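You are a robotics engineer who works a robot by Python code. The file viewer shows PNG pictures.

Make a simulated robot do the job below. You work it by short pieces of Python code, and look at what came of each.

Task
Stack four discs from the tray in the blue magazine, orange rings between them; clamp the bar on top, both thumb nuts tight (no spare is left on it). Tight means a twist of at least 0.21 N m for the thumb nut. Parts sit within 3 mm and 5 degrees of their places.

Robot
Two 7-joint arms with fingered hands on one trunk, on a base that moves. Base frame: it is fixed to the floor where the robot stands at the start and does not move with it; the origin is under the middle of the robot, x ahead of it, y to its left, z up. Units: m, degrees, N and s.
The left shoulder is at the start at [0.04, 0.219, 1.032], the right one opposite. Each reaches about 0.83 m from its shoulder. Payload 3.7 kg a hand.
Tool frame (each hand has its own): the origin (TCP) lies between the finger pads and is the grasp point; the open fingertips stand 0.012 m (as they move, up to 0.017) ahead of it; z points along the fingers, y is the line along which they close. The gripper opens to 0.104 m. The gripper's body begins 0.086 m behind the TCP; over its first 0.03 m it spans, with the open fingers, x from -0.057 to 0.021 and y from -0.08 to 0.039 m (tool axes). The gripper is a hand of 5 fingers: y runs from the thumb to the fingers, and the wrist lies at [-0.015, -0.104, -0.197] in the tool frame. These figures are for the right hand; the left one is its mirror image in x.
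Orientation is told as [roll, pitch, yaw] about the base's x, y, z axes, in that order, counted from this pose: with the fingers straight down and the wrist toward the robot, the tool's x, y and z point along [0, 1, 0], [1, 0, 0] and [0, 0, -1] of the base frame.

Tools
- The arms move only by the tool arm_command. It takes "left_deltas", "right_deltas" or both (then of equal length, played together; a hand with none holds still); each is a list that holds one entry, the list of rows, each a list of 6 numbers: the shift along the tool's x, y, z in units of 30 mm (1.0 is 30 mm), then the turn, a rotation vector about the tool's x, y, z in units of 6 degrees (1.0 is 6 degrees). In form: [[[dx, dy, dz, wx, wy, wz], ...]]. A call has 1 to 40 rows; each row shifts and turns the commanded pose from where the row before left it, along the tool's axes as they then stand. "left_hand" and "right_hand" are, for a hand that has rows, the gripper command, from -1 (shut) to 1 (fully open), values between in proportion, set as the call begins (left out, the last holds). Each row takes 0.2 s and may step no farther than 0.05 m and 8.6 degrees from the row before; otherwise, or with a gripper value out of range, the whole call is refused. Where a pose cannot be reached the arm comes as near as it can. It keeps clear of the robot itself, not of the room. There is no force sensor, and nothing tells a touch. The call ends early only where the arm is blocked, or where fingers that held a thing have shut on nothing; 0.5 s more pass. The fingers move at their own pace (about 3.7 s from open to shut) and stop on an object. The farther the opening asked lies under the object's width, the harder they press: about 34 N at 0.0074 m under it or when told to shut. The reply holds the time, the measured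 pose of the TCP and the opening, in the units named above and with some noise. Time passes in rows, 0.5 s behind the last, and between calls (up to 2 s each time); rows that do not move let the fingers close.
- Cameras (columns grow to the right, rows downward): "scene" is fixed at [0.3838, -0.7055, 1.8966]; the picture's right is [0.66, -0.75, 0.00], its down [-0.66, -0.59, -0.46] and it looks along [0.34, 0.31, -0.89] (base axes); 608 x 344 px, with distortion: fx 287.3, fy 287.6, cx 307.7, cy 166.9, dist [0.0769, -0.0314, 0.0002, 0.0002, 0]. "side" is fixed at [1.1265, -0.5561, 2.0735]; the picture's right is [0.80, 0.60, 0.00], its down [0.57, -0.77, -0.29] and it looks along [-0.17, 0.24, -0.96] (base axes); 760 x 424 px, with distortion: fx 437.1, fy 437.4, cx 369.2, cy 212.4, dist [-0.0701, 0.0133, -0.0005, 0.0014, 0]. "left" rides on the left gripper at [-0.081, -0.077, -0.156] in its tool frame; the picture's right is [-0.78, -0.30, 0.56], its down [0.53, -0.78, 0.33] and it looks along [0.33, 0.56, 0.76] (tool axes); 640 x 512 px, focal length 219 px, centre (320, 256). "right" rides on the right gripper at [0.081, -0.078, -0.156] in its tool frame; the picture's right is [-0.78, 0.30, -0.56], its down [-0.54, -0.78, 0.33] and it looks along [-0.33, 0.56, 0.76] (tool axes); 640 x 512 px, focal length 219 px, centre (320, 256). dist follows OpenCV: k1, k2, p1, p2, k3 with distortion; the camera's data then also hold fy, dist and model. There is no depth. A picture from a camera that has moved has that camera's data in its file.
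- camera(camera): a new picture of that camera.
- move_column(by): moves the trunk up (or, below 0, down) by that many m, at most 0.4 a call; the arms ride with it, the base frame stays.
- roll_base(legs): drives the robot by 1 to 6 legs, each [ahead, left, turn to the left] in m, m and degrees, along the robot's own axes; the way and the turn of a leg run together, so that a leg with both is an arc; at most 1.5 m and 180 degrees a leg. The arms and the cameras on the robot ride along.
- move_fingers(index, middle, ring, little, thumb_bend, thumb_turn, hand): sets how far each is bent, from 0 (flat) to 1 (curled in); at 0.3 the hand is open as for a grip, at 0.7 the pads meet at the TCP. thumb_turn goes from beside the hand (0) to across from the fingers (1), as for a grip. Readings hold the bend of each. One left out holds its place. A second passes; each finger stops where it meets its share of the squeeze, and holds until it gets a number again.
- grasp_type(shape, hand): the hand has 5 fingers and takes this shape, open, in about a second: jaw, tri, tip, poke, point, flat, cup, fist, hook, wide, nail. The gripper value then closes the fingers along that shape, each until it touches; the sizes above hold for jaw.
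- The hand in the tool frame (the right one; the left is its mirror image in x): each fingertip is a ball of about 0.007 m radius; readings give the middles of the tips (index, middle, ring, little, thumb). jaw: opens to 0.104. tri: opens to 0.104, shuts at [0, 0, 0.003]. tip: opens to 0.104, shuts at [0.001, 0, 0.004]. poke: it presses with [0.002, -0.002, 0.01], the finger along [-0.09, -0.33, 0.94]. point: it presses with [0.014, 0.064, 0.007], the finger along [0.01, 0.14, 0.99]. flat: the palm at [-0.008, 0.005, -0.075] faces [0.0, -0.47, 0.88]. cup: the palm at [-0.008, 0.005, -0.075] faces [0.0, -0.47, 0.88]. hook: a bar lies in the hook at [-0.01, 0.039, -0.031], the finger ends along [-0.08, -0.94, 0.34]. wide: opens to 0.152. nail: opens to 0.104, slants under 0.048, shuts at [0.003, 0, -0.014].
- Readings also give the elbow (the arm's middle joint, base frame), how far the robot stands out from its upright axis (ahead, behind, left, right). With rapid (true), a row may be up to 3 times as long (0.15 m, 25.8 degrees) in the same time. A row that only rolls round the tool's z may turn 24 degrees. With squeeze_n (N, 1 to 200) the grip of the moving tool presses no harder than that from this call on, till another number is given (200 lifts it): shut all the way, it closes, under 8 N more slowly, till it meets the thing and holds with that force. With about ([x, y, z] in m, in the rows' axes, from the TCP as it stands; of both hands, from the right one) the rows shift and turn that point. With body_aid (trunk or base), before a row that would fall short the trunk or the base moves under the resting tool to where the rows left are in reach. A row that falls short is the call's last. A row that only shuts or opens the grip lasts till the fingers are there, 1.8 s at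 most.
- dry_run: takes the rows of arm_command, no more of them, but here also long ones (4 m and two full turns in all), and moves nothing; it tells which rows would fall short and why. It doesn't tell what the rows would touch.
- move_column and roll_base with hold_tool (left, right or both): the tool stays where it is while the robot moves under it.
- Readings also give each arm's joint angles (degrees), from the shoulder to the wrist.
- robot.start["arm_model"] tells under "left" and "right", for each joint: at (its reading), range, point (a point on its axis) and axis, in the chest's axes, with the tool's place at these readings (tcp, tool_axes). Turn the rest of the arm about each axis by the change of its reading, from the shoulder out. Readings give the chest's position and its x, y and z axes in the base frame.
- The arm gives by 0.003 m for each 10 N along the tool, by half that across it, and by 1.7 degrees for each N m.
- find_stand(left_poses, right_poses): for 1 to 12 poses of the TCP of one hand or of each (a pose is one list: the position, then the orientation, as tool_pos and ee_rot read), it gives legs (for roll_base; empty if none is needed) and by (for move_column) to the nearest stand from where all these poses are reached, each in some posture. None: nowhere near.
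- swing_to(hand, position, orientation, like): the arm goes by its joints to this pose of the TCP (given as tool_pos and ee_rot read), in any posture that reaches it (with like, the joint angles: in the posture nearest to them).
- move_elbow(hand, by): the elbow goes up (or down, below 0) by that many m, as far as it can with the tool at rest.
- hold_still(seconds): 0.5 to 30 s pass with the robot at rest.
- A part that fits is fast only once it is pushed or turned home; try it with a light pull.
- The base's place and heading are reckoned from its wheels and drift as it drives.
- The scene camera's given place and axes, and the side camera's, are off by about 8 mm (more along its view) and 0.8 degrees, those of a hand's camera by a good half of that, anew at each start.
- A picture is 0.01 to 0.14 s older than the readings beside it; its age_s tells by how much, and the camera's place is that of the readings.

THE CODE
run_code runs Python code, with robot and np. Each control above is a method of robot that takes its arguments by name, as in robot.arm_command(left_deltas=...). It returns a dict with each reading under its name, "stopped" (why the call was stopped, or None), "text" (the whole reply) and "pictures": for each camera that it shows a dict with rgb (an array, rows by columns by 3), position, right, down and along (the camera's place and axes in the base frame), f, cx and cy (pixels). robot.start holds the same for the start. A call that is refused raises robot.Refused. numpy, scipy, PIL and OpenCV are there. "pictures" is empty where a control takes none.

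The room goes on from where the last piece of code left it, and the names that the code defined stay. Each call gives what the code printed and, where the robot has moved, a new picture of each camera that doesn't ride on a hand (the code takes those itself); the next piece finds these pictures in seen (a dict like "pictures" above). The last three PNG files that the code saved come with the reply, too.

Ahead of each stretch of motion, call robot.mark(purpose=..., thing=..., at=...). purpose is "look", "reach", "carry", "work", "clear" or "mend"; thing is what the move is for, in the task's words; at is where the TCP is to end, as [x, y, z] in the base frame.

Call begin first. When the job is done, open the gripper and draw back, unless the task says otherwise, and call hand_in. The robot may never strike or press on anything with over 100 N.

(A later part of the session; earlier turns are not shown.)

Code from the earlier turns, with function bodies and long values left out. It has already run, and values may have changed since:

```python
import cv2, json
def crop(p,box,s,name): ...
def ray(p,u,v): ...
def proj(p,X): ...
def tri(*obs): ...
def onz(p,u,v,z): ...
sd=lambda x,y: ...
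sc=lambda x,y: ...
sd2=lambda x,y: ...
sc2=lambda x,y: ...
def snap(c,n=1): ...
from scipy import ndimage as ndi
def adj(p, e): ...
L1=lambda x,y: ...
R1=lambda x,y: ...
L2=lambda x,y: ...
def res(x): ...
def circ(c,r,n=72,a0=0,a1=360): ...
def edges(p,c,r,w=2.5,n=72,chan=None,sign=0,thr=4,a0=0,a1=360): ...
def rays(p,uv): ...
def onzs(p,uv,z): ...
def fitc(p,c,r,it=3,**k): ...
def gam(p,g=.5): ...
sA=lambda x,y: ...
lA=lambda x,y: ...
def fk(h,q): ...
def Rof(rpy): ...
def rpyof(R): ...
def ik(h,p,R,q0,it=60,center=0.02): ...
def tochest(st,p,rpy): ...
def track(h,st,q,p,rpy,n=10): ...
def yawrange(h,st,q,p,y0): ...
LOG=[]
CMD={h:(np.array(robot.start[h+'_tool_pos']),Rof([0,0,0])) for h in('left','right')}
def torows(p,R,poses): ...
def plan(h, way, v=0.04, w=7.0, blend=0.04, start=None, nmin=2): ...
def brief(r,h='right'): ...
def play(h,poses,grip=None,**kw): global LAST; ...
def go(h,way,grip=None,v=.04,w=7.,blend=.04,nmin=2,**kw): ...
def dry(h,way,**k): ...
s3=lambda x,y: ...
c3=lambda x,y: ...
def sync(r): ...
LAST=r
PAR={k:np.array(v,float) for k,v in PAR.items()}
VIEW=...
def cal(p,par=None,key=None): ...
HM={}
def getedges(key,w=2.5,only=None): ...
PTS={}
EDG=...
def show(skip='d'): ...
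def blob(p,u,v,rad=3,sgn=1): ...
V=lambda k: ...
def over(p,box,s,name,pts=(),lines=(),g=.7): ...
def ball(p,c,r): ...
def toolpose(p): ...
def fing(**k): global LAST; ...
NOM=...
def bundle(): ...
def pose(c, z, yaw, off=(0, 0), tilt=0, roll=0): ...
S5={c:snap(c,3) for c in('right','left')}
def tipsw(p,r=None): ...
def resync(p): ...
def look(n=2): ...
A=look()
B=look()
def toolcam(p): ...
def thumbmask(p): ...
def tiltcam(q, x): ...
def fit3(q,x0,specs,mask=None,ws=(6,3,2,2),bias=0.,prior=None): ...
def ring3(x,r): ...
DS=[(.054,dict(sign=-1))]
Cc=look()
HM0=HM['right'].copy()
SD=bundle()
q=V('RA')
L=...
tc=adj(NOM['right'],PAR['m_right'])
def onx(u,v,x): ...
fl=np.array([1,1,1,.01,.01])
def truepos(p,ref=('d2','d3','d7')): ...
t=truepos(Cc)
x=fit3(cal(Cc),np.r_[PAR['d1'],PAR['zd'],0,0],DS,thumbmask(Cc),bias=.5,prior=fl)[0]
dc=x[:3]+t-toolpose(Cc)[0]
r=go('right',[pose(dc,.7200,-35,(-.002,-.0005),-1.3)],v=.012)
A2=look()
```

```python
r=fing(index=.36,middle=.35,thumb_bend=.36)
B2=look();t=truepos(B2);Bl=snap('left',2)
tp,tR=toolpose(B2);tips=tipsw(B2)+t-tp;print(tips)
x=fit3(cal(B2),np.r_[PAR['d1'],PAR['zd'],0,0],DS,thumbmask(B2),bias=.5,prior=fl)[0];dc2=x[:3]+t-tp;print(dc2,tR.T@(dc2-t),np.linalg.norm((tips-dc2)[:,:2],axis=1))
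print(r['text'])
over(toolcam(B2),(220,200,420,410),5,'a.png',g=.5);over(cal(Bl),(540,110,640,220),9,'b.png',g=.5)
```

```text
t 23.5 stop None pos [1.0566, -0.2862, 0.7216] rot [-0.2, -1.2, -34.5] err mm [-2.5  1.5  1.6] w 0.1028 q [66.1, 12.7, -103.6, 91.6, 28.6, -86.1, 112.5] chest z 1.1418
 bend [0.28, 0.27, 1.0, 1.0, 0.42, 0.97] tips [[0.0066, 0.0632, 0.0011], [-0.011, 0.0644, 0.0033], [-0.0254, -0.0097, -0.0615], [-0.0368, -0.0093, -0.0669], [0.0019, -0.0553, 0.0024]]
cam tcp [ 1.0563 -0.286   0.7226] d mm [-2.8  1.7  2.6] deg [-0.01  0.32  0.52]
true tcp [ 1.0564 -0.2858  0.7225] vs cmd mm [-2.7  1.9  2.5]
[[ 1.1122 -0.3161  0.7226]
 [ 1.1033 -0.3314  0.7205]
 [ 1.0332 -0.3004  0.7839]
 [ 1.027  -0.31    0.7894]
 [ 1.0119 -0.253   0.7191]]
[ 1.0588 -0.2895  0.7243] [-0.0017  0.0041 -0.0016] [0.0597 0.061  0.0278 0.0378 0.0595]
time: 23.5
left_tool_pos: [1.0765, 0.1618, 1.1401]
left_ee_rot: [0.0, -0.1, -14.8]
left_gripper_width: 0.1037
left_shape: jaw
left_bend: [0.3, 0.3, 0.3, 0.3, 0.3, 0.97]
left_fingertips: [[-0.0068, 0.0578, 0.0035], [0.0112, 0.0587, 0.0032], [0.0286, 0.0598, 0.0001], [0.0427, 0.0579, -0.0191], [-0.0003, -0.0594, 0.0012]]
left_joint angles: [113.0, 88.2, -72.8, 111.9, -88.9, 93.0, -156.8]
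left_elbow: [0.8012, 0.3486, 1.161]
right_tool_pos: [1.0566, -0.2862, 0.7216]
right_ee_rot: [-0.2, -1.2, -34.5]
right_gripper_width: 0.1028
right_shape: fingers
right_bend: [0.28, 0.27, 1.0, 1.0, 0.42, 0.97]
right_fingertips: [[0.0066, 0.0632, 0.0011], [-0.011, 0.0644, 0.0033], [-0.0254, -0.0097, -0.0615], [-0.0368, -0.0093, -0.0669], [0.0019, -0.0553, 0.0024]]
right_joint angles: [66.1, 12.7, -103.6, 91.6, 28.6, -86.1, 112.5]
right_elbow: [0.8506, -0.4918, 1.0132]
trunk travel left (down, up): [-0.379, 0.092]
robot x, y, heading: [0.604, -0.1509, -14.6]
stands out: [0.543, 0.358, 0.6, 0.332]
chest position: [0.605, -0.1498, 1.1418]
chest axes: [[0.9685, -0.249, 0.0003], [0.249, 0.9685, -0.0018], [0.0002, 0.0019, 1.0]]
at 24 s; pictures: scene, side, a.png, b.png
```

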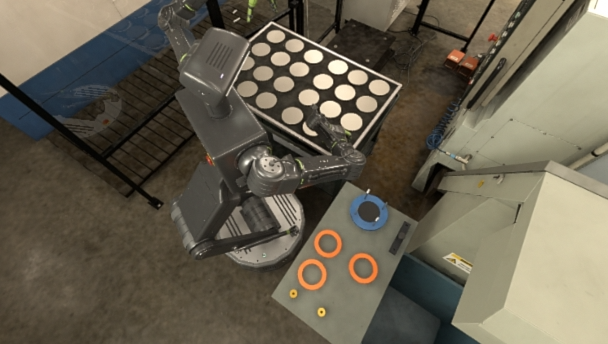

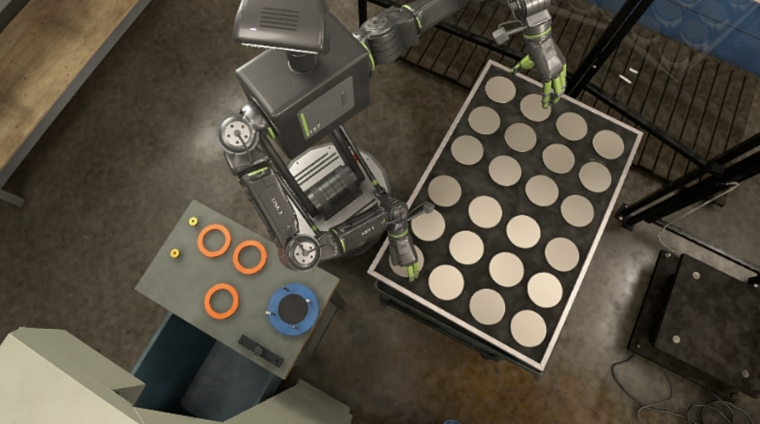

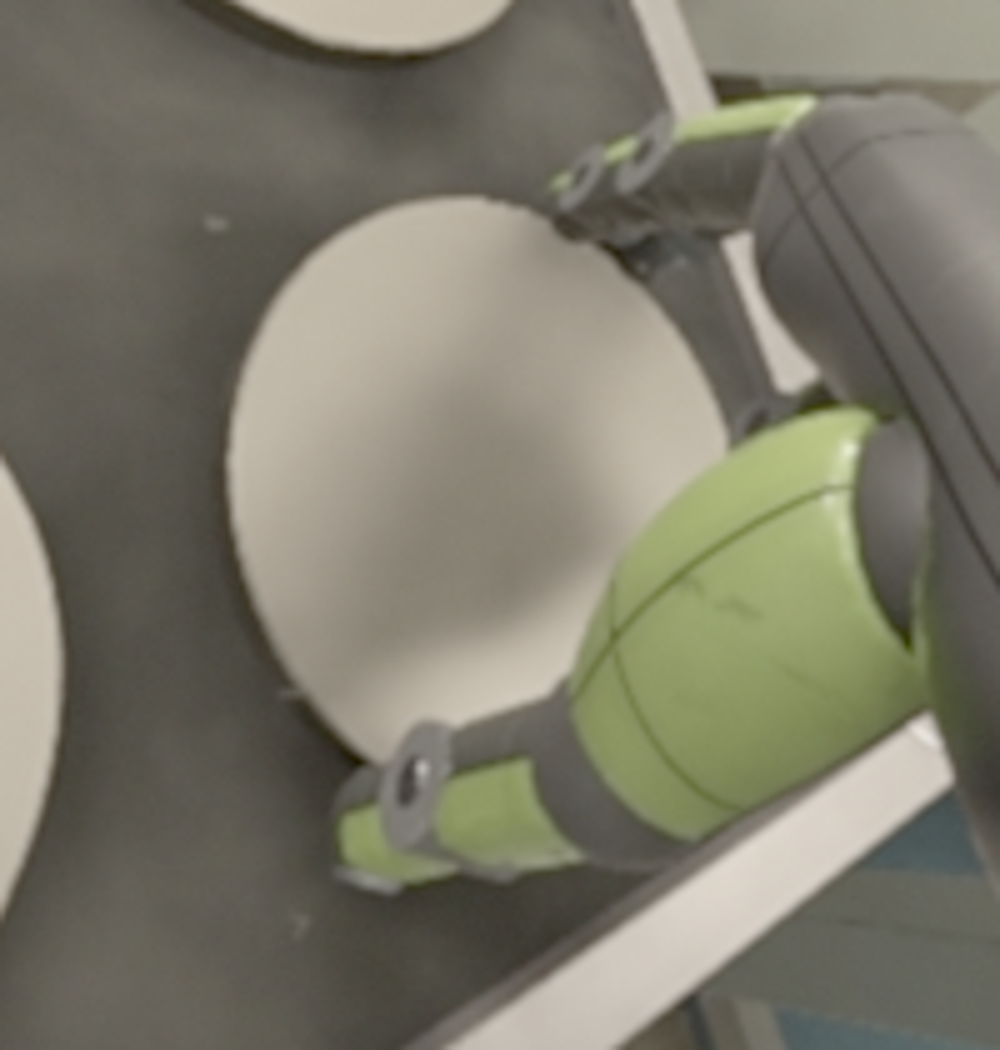

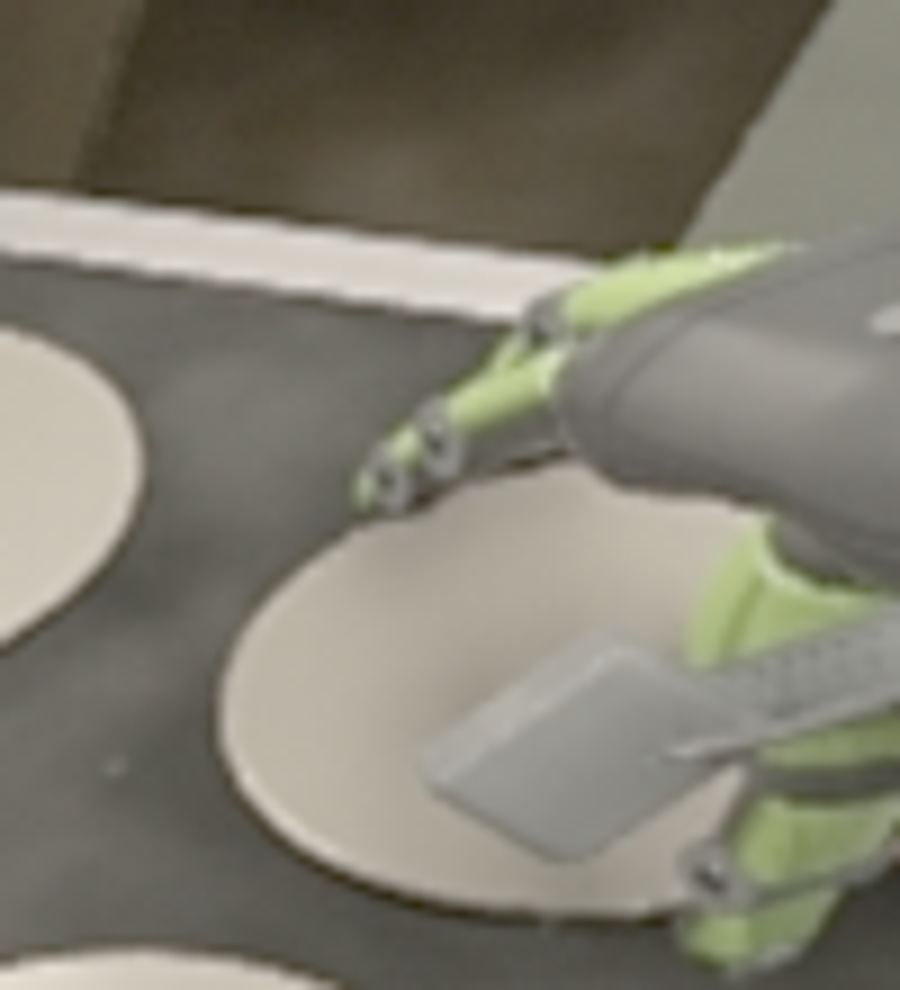

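```python
def line(zs):
    p,R=CMD['right'];return [(np.r_[p[:2],z],R) for z in zs]
robot.mark(purpose='carry',thing='first disc to the magazine',at=[0.872,-0.621,0.745])
r=play('right',line([.721,.722,.7225,.723,.7235,.724]));print(r['right_bend'],r['right_fingertips'])
C2=look();t=truepos(C2);Cl=snap('left',2)
tp,tR=toolpose(C2);tips=tipsw(C2)+t-tp;print(tips)
x=fit3(cal(C2),np.r_[PAR['d1'],PAR['zd'],0,0],DS,thumbmask(C2),bias=.5,prior=fl)[0];dc2=x[:3]+t-tp;print(dc2,tR.T@(dc2-t),np.linalg.norm((tips-dc2)[:,:2],axis=1))
for p in(B2,C2):print(fit3(toolcam(p),[-.002,.004,-.001,1,0],DS,thumbmask(p),bias=.5))
over(toolcam(C2),(220,200,420,410),5,'a.png',g=.5);over(cal(Cl),(540,110,640,220),9,'b.png',g=.5)
```

```text
t 24.8 stop None pos [1.057, -0.2867, 0.7219] rot [-0.3, -0.9, -34.6] err mm [-2.1  1.  -2.1] w 0.1028 q [66.2, 12.7, -103.5, 91.7, 28.8, -86.2, 112.3] chest z 1.1429
[0.29, 0.28, 1.0, 1.0, 0.42, 0.97] [[0.0068, 0.0623, 0.0011], [-0.0114, 0.063, 0.0028], [-0.0254, -0.0097, -0.0615], [-0.0368, -0.0093, -0.0669], [0.0019, -0.0553, 0.0024]]
cam tcp [ 1.0558 -0.2854  0.723 ] d mm [-3.3  2.3 -1. ] deg [0.04 0.5  0.4 ]
true tcp [ 1.0566 -0.2862  0.7227] vs cmd mm [-2.5  1.5 -1.3]
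[[ 1.1118 -0.316   0.7225]
 [ 1.1021 -0.3314  0.7209]
 [ 1.0336 -0.3008  0.7842]
 [ 1.0274 -0.3104  0.7896]
 [ 1.0122 -0.2533  0.7195]]
[ 1.0586 -0.2893  0.7243] [-0.0015  0.0034 -0.0015] [0.0595 0.0605 0.0275 0.0376 0.0587]
(array([-0.0027,  0.0065,  0.0028, -0.9966, -0.1151]), 60, 64, 0.1)
(array([-0.0021,  0.005 ,  0.0015, -0.5368,  0.0079]), 62, 65, 0.1)
at 25 s; pictures: scene, side, a.png, b.png
```

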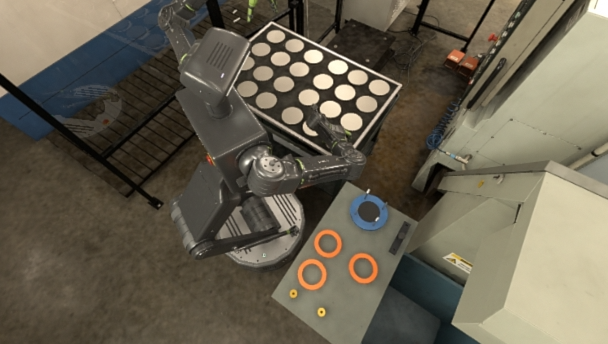

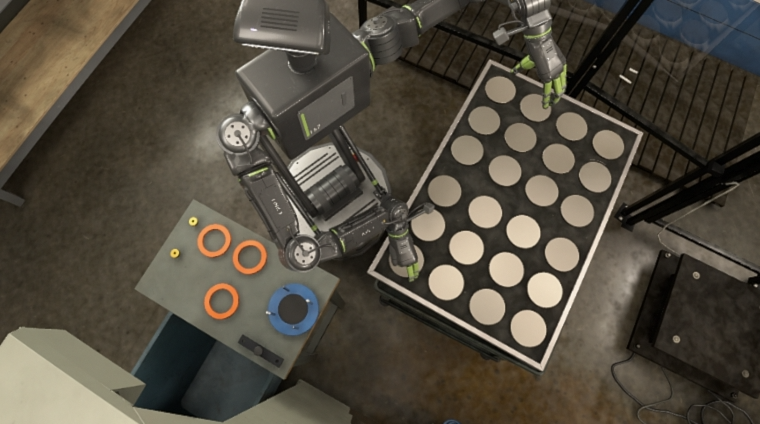

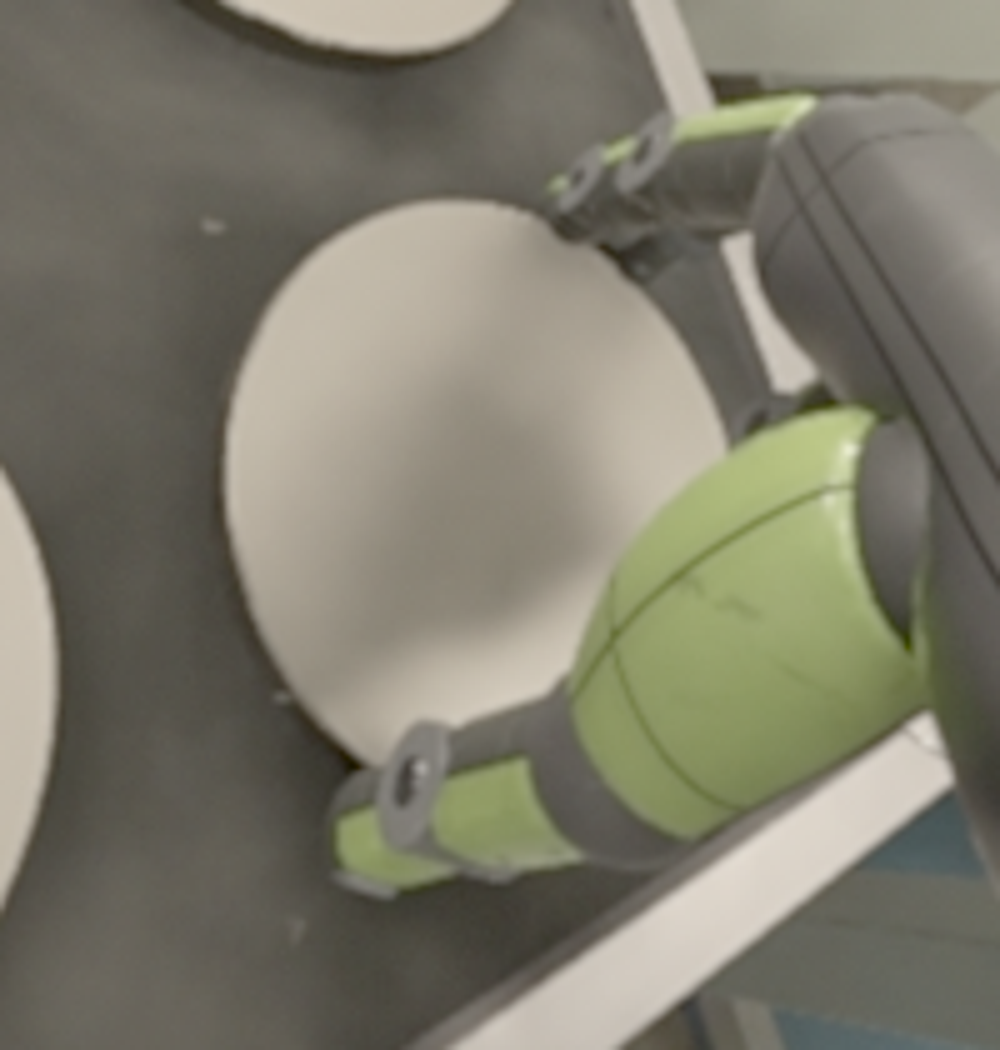

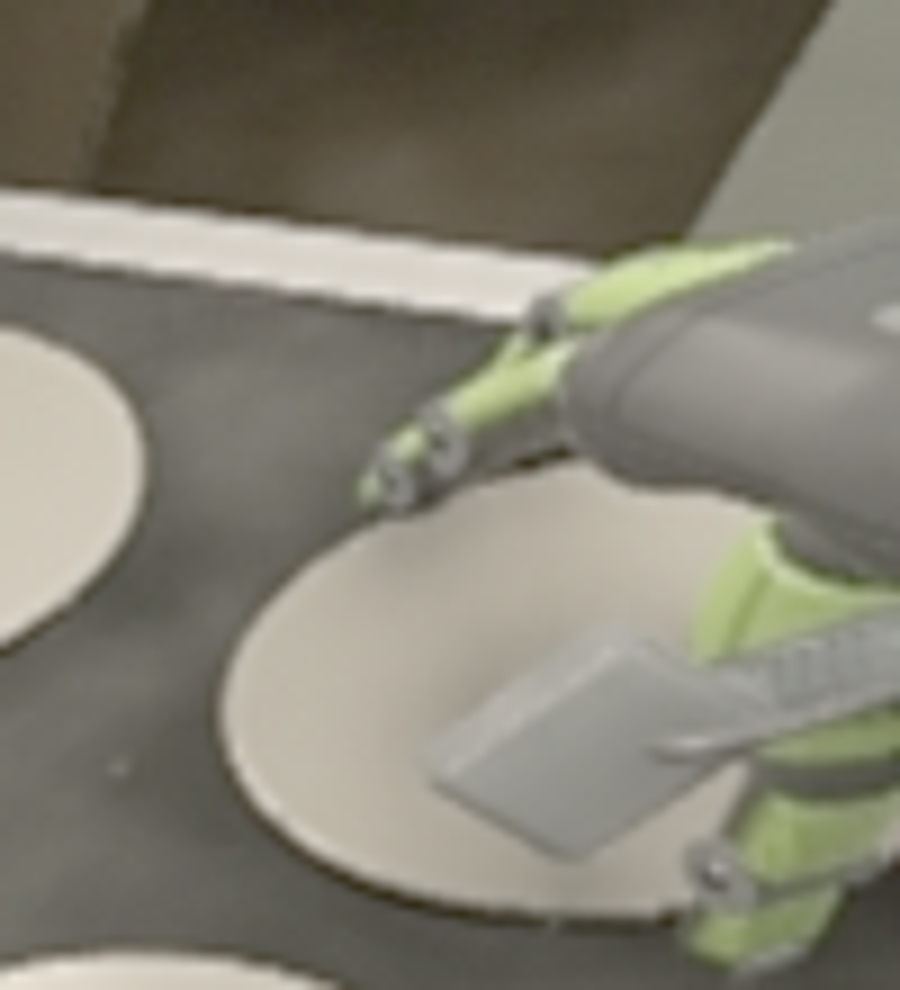

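```python
r=play('right',line([.7255,.728,.732,.738,.744,.748,.75]));print(r['right_bend'],r['right_fingertips'])
C3=look();t=truepos(C3);Cl=snap('left',2)
h1=fit3(toolcam(C3),[-.002,.005,.0015,0,0],DS,thumbmask(C3),bias=.5);print(h1)
over(toolcam(C3),(220,200,420,410),5,'a.png',[],[ring3(h1[0],.054)],g=.5);over(cal(Cl),(540,100,640,220),9,'b.png',g=.5)
```

```text
t 26.6 stop None pos [1.0579, -0.2877, 0.7506] rot [-0.2, -1.3, -34.9] err mm [-1.2  0.   0.6] w 0.0807 q [69.3, 13.6, -102.5, 95.4, 31.3, -89.1, 112.5] chest z 1.1403
[0.42, 0.32, 1.0, 1.0, 0.35, 0.97] [[0.0061, 0.0424, 0.0054], [-0.0111, 0.0556, 0.0046], [-0.0254, -0.0097, -0.0615], [-0.0368, -0.0093, -0.0669], [0.0023, -0.0524, 0.0032]]
cam tcp [ 1.0585 -0.2872  0.752 ] d mm [-0.6  0.6  2. ] deg [-0.23  0.08  0.14]
true tcp [ 1.0586 -0.2879  0.7503] vs cmd mm [-0.6 -0.2  0.3]
(array([ 0.0002,  0.0191,  0.0278,  0.8373, -0.2987]), 67, 70, 0.11)
at 27 s; pictures: scene, side, a.png, b.png
```

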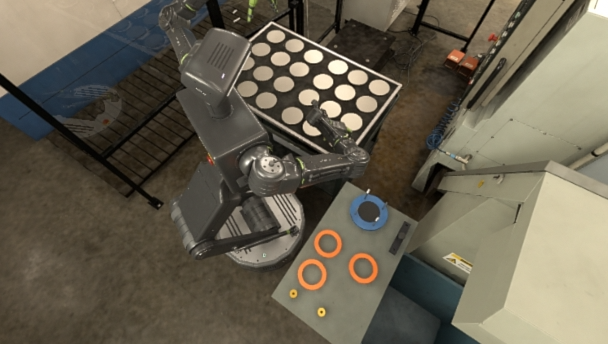

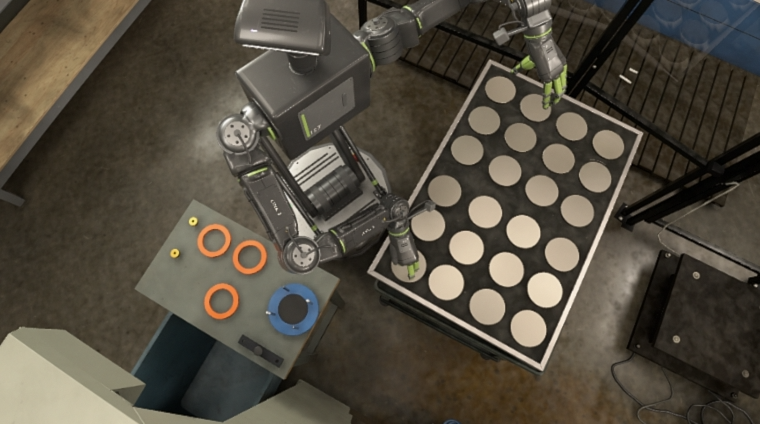

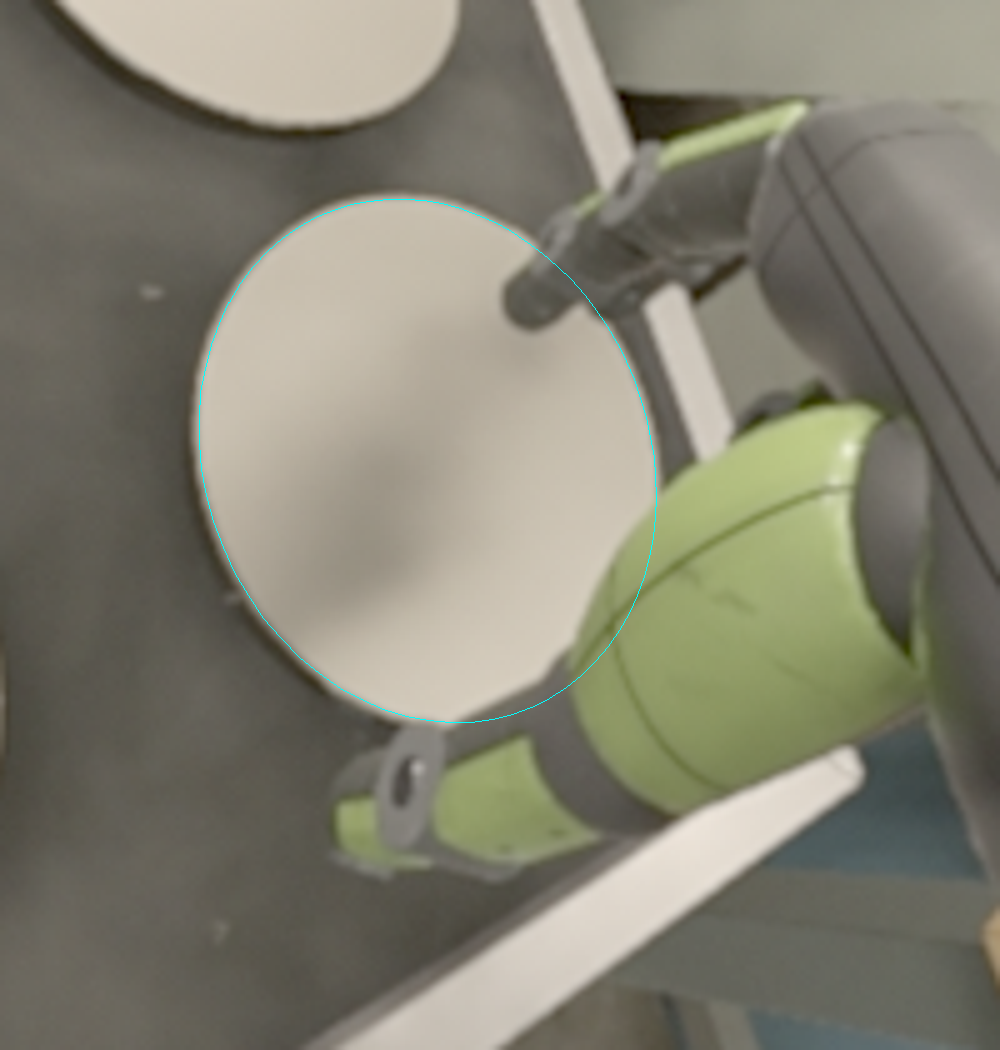

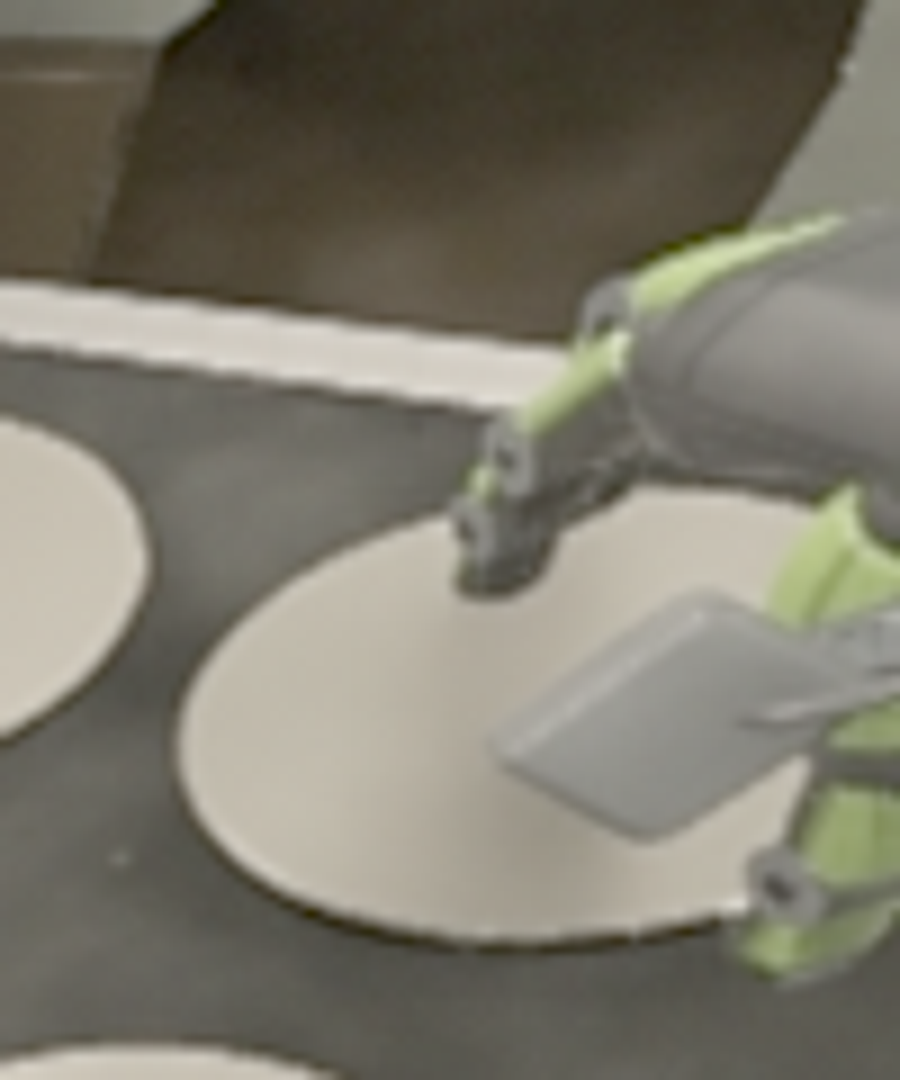

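```python
def prof(q,c,ztop,r=.055,half=35,zs=np.arange(-3,14.1,1)):
    a=np.degrees(np.arctan2(*(q['position'][:2]-c[:2])[::-1]));g=q['fl'].mean(2);out=[]
    for d in zs:
        uv=proj(q,circ(np.r_[c[:2],ztop-d*1e-3],r,60,a-half,a+half));out.append(ndi.map_coordinates(g,[uv[:,1],uv[:,0]],order=1).mean())
    return np.round(out).astype(int)
print(np.arange(-3,15))
for k in('RA','R5','RC','R3'):
    for n in('d2','d7','d8','d9'):print(k,n,prof(V(k),PAR[n],PAR['zd'][0]))
q=V('R3');X=onz(q,555/5-.5,82/5-.5-.5,PAR['zd'][0]);o,d=ray(q,558/5-.5,121/5-.5);s_=np.linalg.norm(X[:2]-o[:2])/np.linalg.norm(d[:2]);print(X,o+s_*d)
# ring thickness: inner far wall in R1, outer near wall in L0
for k,n in(('R1','r2'),('L0','r2'),('R0','r1')):
    q=dict(V(k));q['fl']=q['fl'][...,:1];print(k,n,prof(q,PAR[n],PAR['zr'][0],.054))
    q=dict(V(k));q['fl']=q['fl'][...,2:];print(k,n,prof(q,PAR[n],PAR['zr'][0],.054))
crop(gam(B2,.45),(315,215,375,275),15,'a.png');crop(gam(B,.45),(315,215,375,275),15,'b.png')
```

```text
[-3 -2 -1  0  1  2  3  4  5  6  7  8  9 10 11 12 13 14]
RA d2 [153 128  92  54  26  14  12  12  12  13  16  21  25  28  29  29  30  31]
RA d7 [163 130  93  57  29  17  16  16  16  16  17  20  23  25  26  26  26  27]
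RA d8 [241 233 197 132  66  30  23  23  22  21  21  23  29  33  34  34  35  35]
RA d9 [195 194 162 103  40  21  22  21  21  20  19  20  23  25  26  28  30  32]
R5 d2 [143 119  85  50  25  13  11  11  12  13  16  20  24  27  28  28  28  29]
R5 d7 [150 121  89  57  32  18  15  16  16  16  17  20  22  24  25  25  26  26]
R5 d8 [233 222 185 126  67  30  21  22  21  20  21  24  28  31  32  33  33  33]
R5 d9 [200 194 160 101  41  19  19  19  19  18  18  18  22  24  25  26  27  29]
RC d2 [143 121  91  59  34  18  12  11  12  14  17  21  25  27  28  29  29  30]
RC d7 [152 127  96  64  37  21  15  15  16  17  18  21  23  25  25  26  26  27]
RC d8 [237 224 187 127  68  31  21  21  21  20  21  24  28  32  33  33  33  34]
RC d9 [200 192 157 100  42  19  19  19  18  18  18  19  22  24  25  26  28  29]
R3 d2 [128 108  85  61  39  23  14  11  11  14  18  21  24  25  27  27  28  28]
R3 d7 [127 106  81  58  40  26  18  15  16  17  19  21  23  24  25  26  26  26]
R3 d8 [227 210 175 129  80  43  22  17  17  18  20  24  28  31  32  32  33  33]
R3 d9 [187 169 133  86  44  20  15  16  16  16  17  19  22  24  25  26  26  27]
[ 1.4074 -0.133   0.724 ] [ 1.4074 -0.1324  0.7156]
R1 r2 [171 167 163 159 155 152 148 144 140 137 133 130 127 124 121 118 115 112]
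R1 r2 [52 51 50 50 49 48 48 47 47 46 46 46 46 46 46 46 46 46]
L0 r2 [242 233 218 196 173 154 141 132 128 124 119 115 110 106 104 102 102 102]
L0 r2 [72 69 60 46 32 25 24 30 40 51 60 68 74 78 82 84 86 87]
R0 r1 [230 222 213 202 190 179 167 157 147 139 133 128 124 120 117 114 112 110]
R0 r1 [67 65 62 59 56 53 51 51 51 53 56 61 65 69 73 76 79 81]
at 27 s; pictures: a.png, b.png
```

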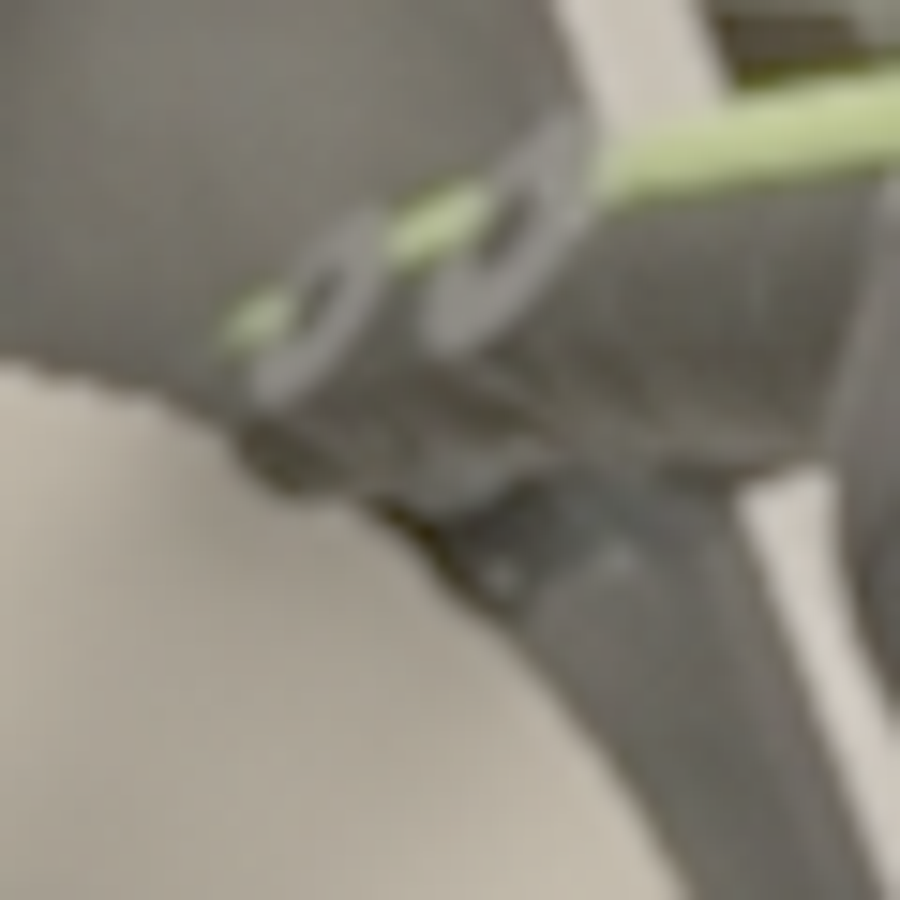

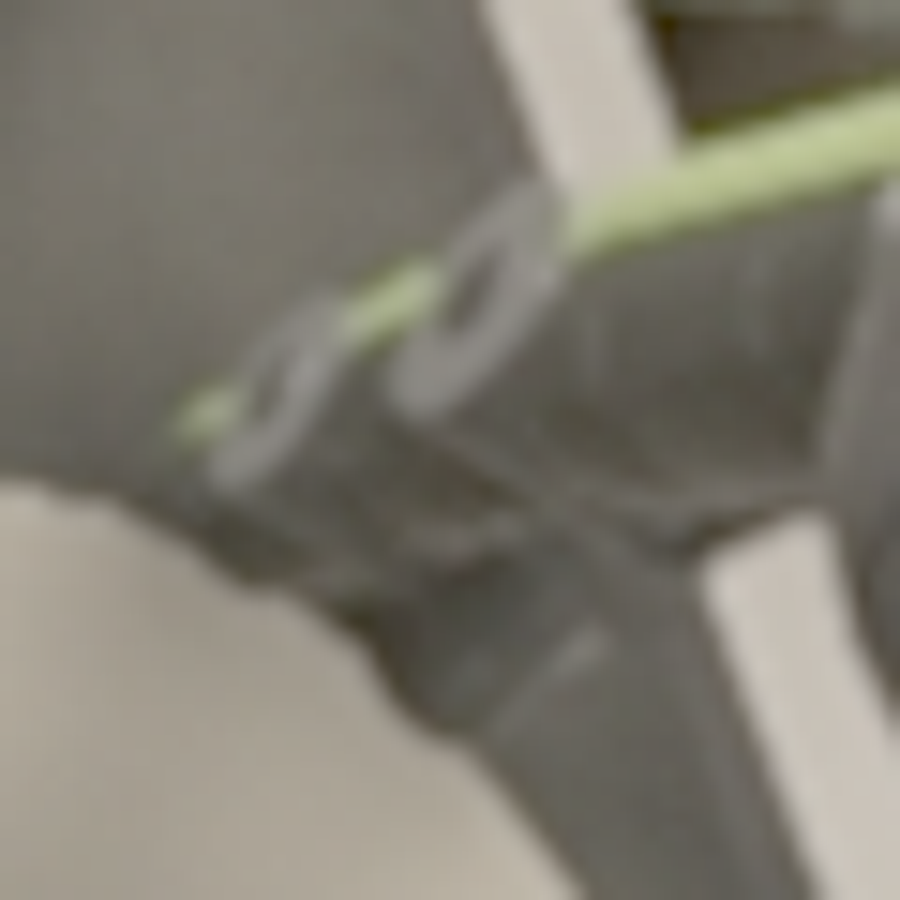

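```python
def discw(p,c0,t=None):
    tp,tR=toolpose(p);x=fit3(cal(p),np.r_[c0[:2],PAR['zd'],0,0],DS,thumbmask(p),bias=.5,prior=fl)[0];return x[:3]+(0 if t is None else t-tp)
t=truepos(C3);dc=discw(C3,[1.074,-.298],t);print(dc)
robot.mark(purpose='mend',thing='first disc, gripped anew with thumb and middle finger',at=[1.073,-.292,.722])
r=fing(index=.22,middle=.225,thumb_bend=.26)
r=go('right',[pose(dc,.735,-28,(-.005,.004),-.7),pose(dc,.7222,-28,(-.005,.004),-.7)],v=.012,squeeze_n=25);print(r['right_fingertips'])
A3=look();t=truepos(A3);print(tipsw(A3)+t-toolpose(A3)[0])
r=fing(index=.27,middle=.45,thumb_bend=.38)
def state(p,ref=('d2','d3','d7')):
    t=truepos(p,ref);tp,tR=toolpose(p);tips=tipsw(p)+t-tp
    x=fit3(cal(p),np.r_[tp+tR@[-.005,.004,-.001],0,0],DS,thumbmask(p),bias=.5,prior=fl)[0];d=x[:3]+t-tp
    print('disc',d,'in hand',tR.T@(d-t),'tip dist',np.linalg.norm((tips-d)[[0,1,4],:2],axis=1),'tip z',tips[[0,1,4],2])
    h=fit3(toolcam(p),[-.005,.005,.001,0,0],DS,thumbmask(p),bias=.5);print('free fit',h);return h[0]
B3=look();state(B3)
over(toolcam(B3),(220,200,420,410),5,'a.png',g=.5)
```

```text
true tcp [ 1.0586 -0.2879  0.7503] vs cmd mm [-0.6 -0.2  0.3]
[ 1.0744 -0.2986  0.724 ]
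t 27.8 stop None pos [1.0578, -0.2876, 0.7504] rot [-0.2, -1.3, -34.9] err mm [-1.3  0.1  0.4] w 0.1173 q [69.3, 13.6, -102.5, 95.3, 31.3, -89.1, 112.4] chest z 1.1403
 bend [0.24, 0.22, 1.0, 1.0, 0.26, 0.97] tips [[0.007, 0.0691, -0.0021], [-0.011, 0.0729, 0.0014], [-0.0254, -0.0097, -0.0615], [-0.0368, -0.0093, -0.0669], [0.0016, -0.062, -0.0003]]
t 29.2 stop None pos [1.0723, -0.2911, 0.7212] rot [-0.1, -0.9, -27.7] err mm [-1.   1.2 -1. ] w 0.1186 q [67.8, 14.5, -104.4, 90.8, 28.6, -79.3, 106.2] chest z 1.1403
[[0.0073, 0.0695, -0.0021], [-0.011, 0.0729, 0.0014], [-0.0254, -0.0097, -0.0615], [-0.0368, -0.0093, -0.0669], [0.0016, -0.062, -0.0003]]
cam tcp [ 1.0738 -0.2916  0.722 ] d mm [ 0.6  0.7 -0.2] deg [-0.32 -0.02  0.28]
true tcp [ 1.0731 -0.2919  0.7222] vs cmd mm [-0.2  0.3 -0. ]
[[ 1.138  -0.3178  0.7253]
 [ 1.1325 -0.3356  0.7219]
 [ 1.052  -0.3092  0.7836]
 [ 1.047  -0.3194  0.7891]
 [ 1.0189 -0.2617  0.7215]]
t 30.4 stop None pos [1.0747, -0.2919, 0.7239] rot [0.0, -1.5, -27.6] err mm [1.4 0.4 1.7] w 0.1055 q [68.0, 14.5, -104.4, 90.9, 28.1, -79.4, 106.4] chest z 1.1403
 bend [0.27, 0.29, 1.0, 1.0, 0.34, 1.0] tips [[0.0057, 0.0618, 0.0025], [-0.013, 0.0608, 0.0042], [-0.0254, -0.0097, -0.0615], [-0.0368, -0.0093, -0.0669], [0.0024, -0.0589, 0.0014]]
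cam tcp [ 1.0758 -0.292   0.7239] d mm [2.6 0.2 1.7] deg [-0.49 -0.62  0.39]
true tcp [ 1.076  -0.2927  0.724 ] vs cmd mm [ 2.7 -0.4  1.8]
disc [ 1.0745 -0.2986  0.7237] in hand [-0.0059  0.0015  0.0004] tip dist [0.0615 0.0598 0.0609] tip z [0.7231 0.7214 0.7211]
free fit (array([-0.0066,  0.003 ,  0.0033,  0.1862, -0.387 ]), 54, 55, 0.09)
at 30 s; pictures: scene, side, a.png
```

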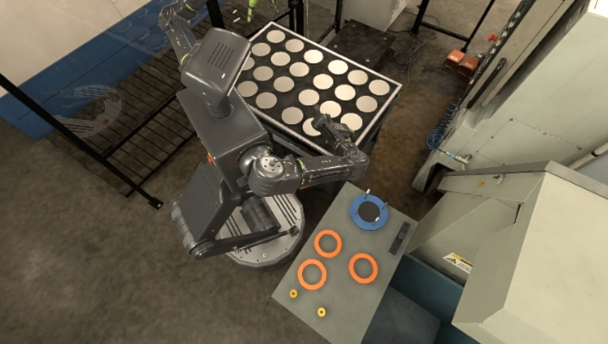

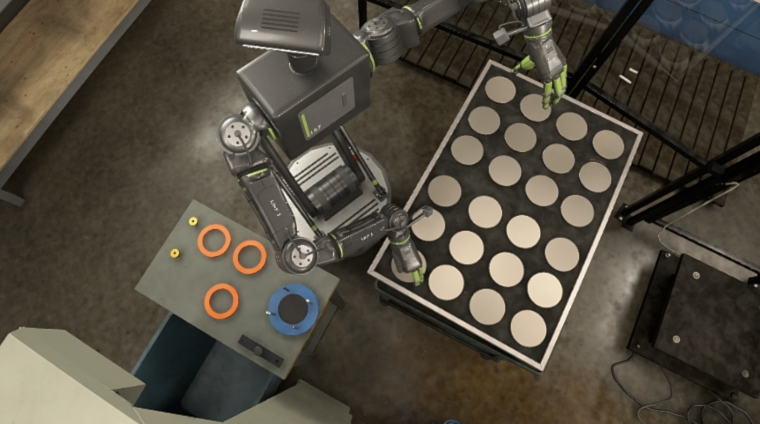

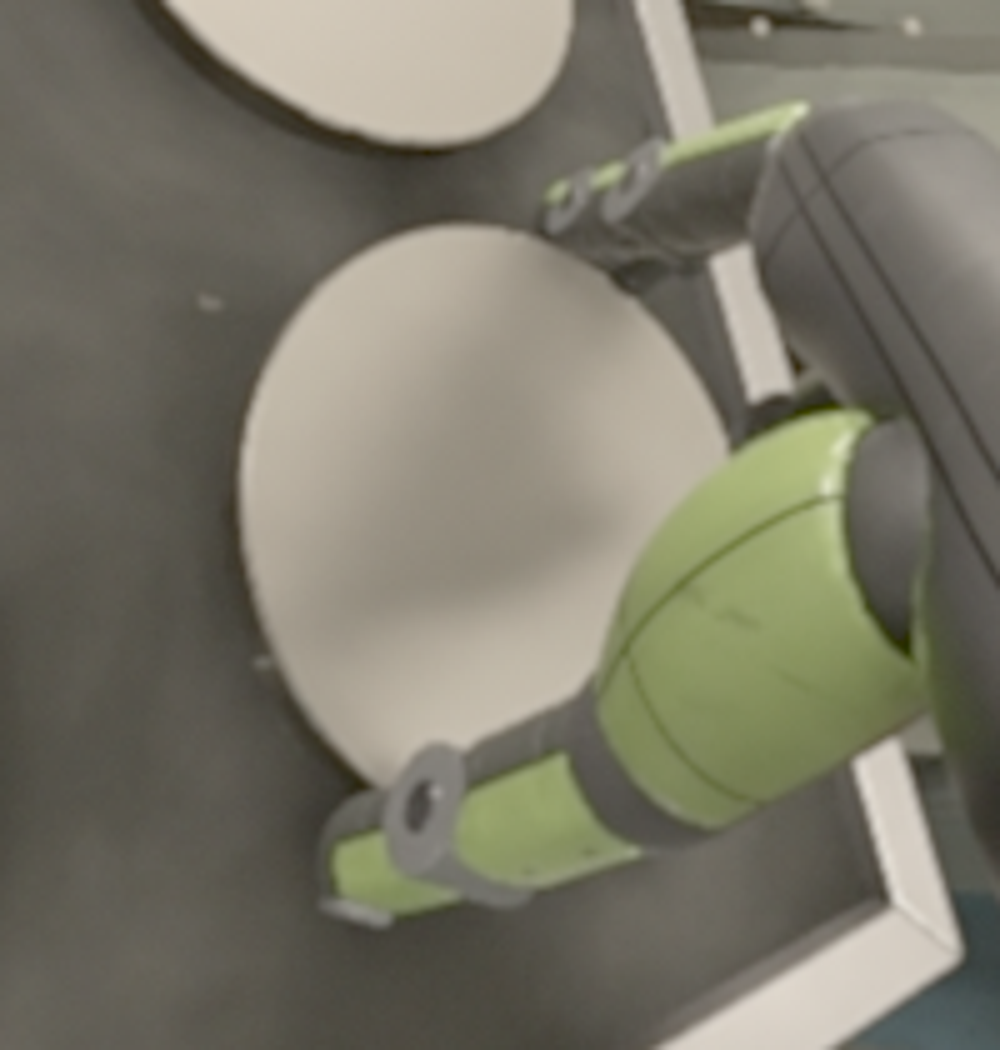

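```python
robot.mark(purpose='carry',thing='first disc to the magazine',at=[0.872,-0.621,0.745])
r=play('right',line([.7235,.725,.727,.729,.730]));print(r['right_bend'],r['right_fingertips'])
C4=look();state(C4)
over(toolcam(C4),(220,200,420,410),5,'a.png',g=.5)
```

```text
t 31.9 stop None pos [1.0738, -0.2909, 0.7347] rot [-0.1, -1.2, -27.9] err mm [0.5 1.4 4.7] w 0.1043 q [68.6, 14.9, -103.7, 92.0, 29.0, -80.3, 105.9] chest z 1.1404
[0.28, 0.32, 1.0, 1.0, 0.35, 0.97] [[0.0066, 0.0631, 0.0006], [-0.0126, 0.056, 0.0064], [-0.0254, -0.0097, -0.0615], [-0.0368, -0.0093, -0.0669], [0.001, -0.0571, 0.0023]]
cam tcp [ 1.0746 -0.2916  0.7329] d mm [1.3 0.7 2.9] deg [-0.28 -0.36  0.31]
true tcp [ 1.0745 -0.2921  0.7325] vs cmd mm [1.3 0.1 2.5]
disc [ 1.0493 -0.2721  0.7787] in hand [ 0.006  -0.0307 -0.0468] tip dist [0.0948 0.0898 0.0259] tip z [0.7332 0.7273 0.7291]
free fit (array([ 0.1265, -0.1018, -0.1854, 41.8061,  3.9851]), 3, 3, 0.0)
at 32 s; pictures: scene, side, a.png
```

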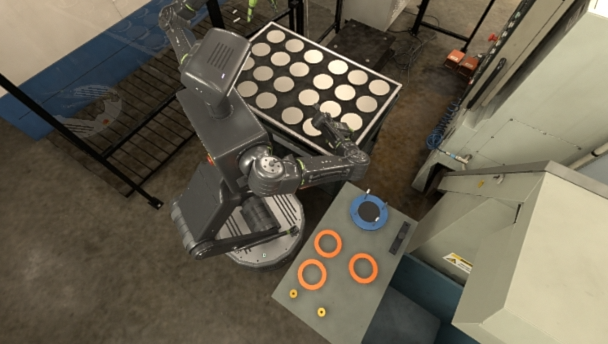

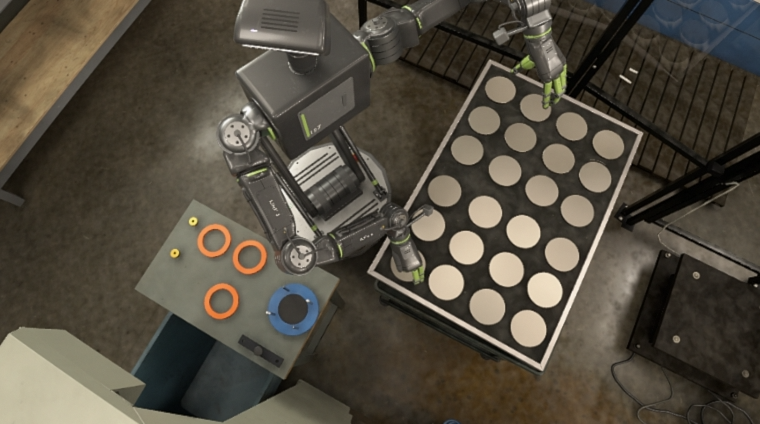

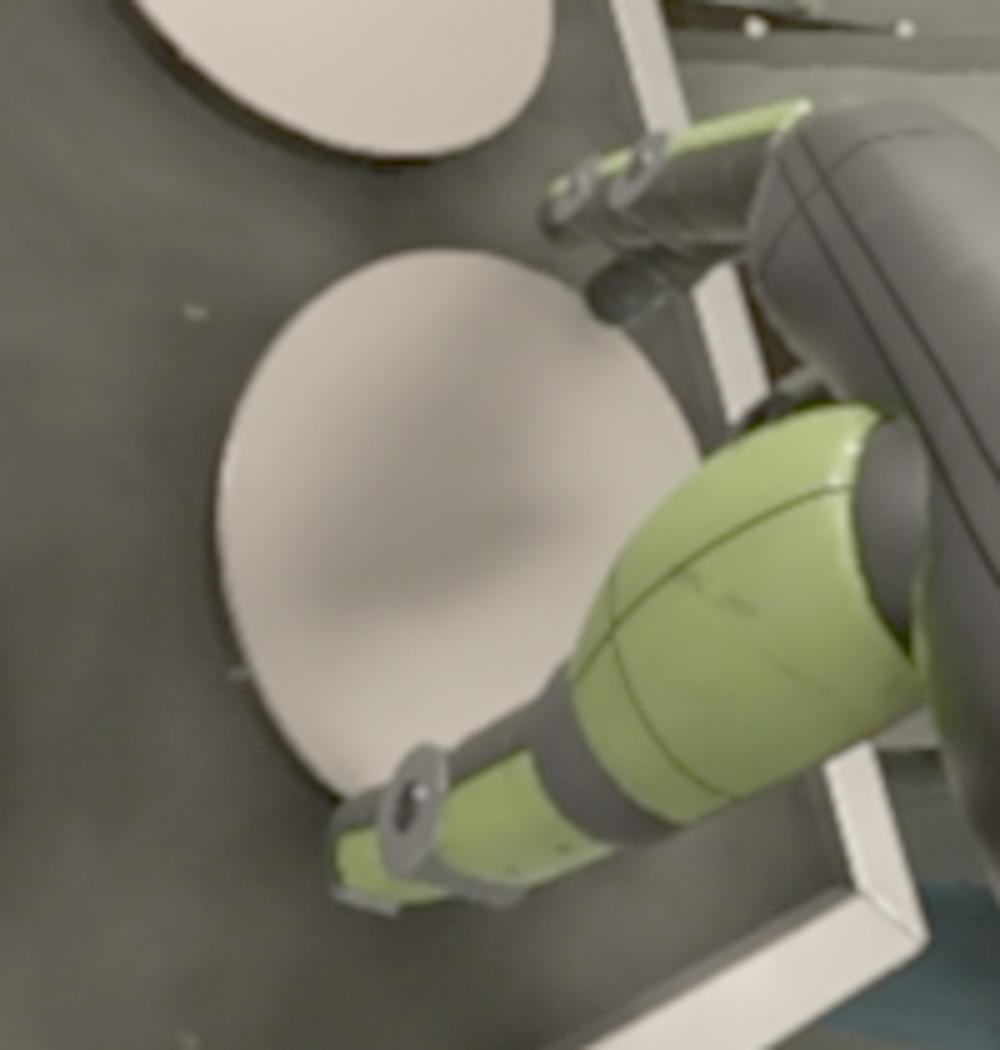

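```python
t=truepos(C4);dc=discw(C4,[1.074,-.298],t);tips=tipsw(C4)+t-toolpose(C4)[0];print(dc,np.linalg.norm((tips-dc)[[0,1,4],:2],axis=1))
robot.mark(purpose='mend',thing='first disc, gripped anew with three tips level',at=[1.075,-.297,.722])
r=fing(index=.24,middle=.245,thumb_bend=.2)
r=go('right',[pose(dc,.7215,-28,(-.0015,0),-.55,-4)],v=.008,squeeze_n=15);print(r['right_fingertips'])
A4=look();t=truepos(A4);print(tipsw(A4)+t-toolpose(A4)[0])
def shape(s):
    global LAST
    r=robot.grasp_type(shape=s,hand='right');LAST=r;brief(r);print(' bend',r['right_bend'],'tips',r['right_fingertips']);return r
r=shape('tri')
B4=look();state(B4)
over(toolcam(B4),(220,200,420,410),5,'a.png',g=.5)
```

```text
true tcp [ 1.0745 -0.2921  0.7325] vs cmd mm [1.3 0.1 2.5]
[ 1.0712 -0.2981  0.7235] [0.0647 0.0566 0.0574]
t 33.0 stop None pos [1.0725, -0.2918, 0.7297] rot [-0.3, -0.9, -27.9] err mm [-0.8  0.5 -0.3] w 0.1206 q [68.4, 14.8, -103.8, 91.8, 29.1, -80.1, 105.9] chest z 1.1403
 bend [0.24, 0.24, 1.0, 1.0, 0.16, 0.97] tips [[0.0067, 0.0668, -0.0009], [-0.0107, 0.07, 0.0025], [-0.0254, -0.0097, -0.0615], [-0.0368, -0.0093, -0.0669], [-0.0015, -0.0679, -0.0015]]
t 34.0 stop None pos [1.0714, -0.2956, 0.7222] rot [-3.9, -0.7, -27.8] err mm [-0.5  1.1  0.7] w 0.1199 q [68.2, 12.9, -104.5, 89.1, 30.3, -81.9, 103.7] chest z 1.1403
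[[0.0067, 0.0668, -0.0009], [-0.0099, 0.069, 0.0031], [-0.0254, -0.0097, -0.0615], [-0.0368, -0.0093, -0.0669], [-0.001, -0.0668, -0.0022]]
cam tcp [ 1.0718 -0.2958  0.722 ] d mm [-0.1  0.9  0.5] deg [-0.03 -0.03  0.39]
true tcp [ 1.0722 -0.2959  0.7221] vs cmd mm [0.3 0.8 0.6]
[[ 1.1345 -0.3209  0.7233]
 [ 1.1287 -0.3368  0.7204]
 [ 1.0533 -0.3098  0.7852]
 [ 1.0485 -0.3197  0.7913]
 [ 1.0126 -0.2657  0.7237]]
t 34.9 stop None pos [1.0711, -0.2967, 0.7234] rot [-3.9, -0.8, -27.8] err mm [-0.8  0.   1.9] w 0.1006 q [68.2, 13.0, -104.6, 89.3, 30.1, -82.0, 103.9] chest z 1.1403
 bend [0.29, 0.29, 0.97, 0.98, 0.12, 0.97] tips [[0.009, 0.061, 0.0017], [-0.0088, 0.061, 0.0029], [-0.0252, -0.0093, -0.0584], [-0.0356, -0.0092, -0.064], [-0.0005, -0.0617, -0.0006]]
cam tcp [ 1.0709 -0.2966  0.7223] d mm [-1.   0.2  0.8] deg [-0.08 -0.32  0.14]
true tcp [ 1.0715 -0.2967  0.7226] vs cmd mm [-0.4  0.   1.1]
disc [ 1.0705 -0.2973  0.7245] in hand [-0.0011 -0.0006 -0.0018] tip dist [0.0624 0.0621 0.0611] tip z [0.7212 0.7213 0.7223]
free fit (array([-0.0011, -0.0005, -0.0018,  0.8987,  3.6023]), 50, 54, 0.18)
at 35 s; pictures: scene, side, a.png
```

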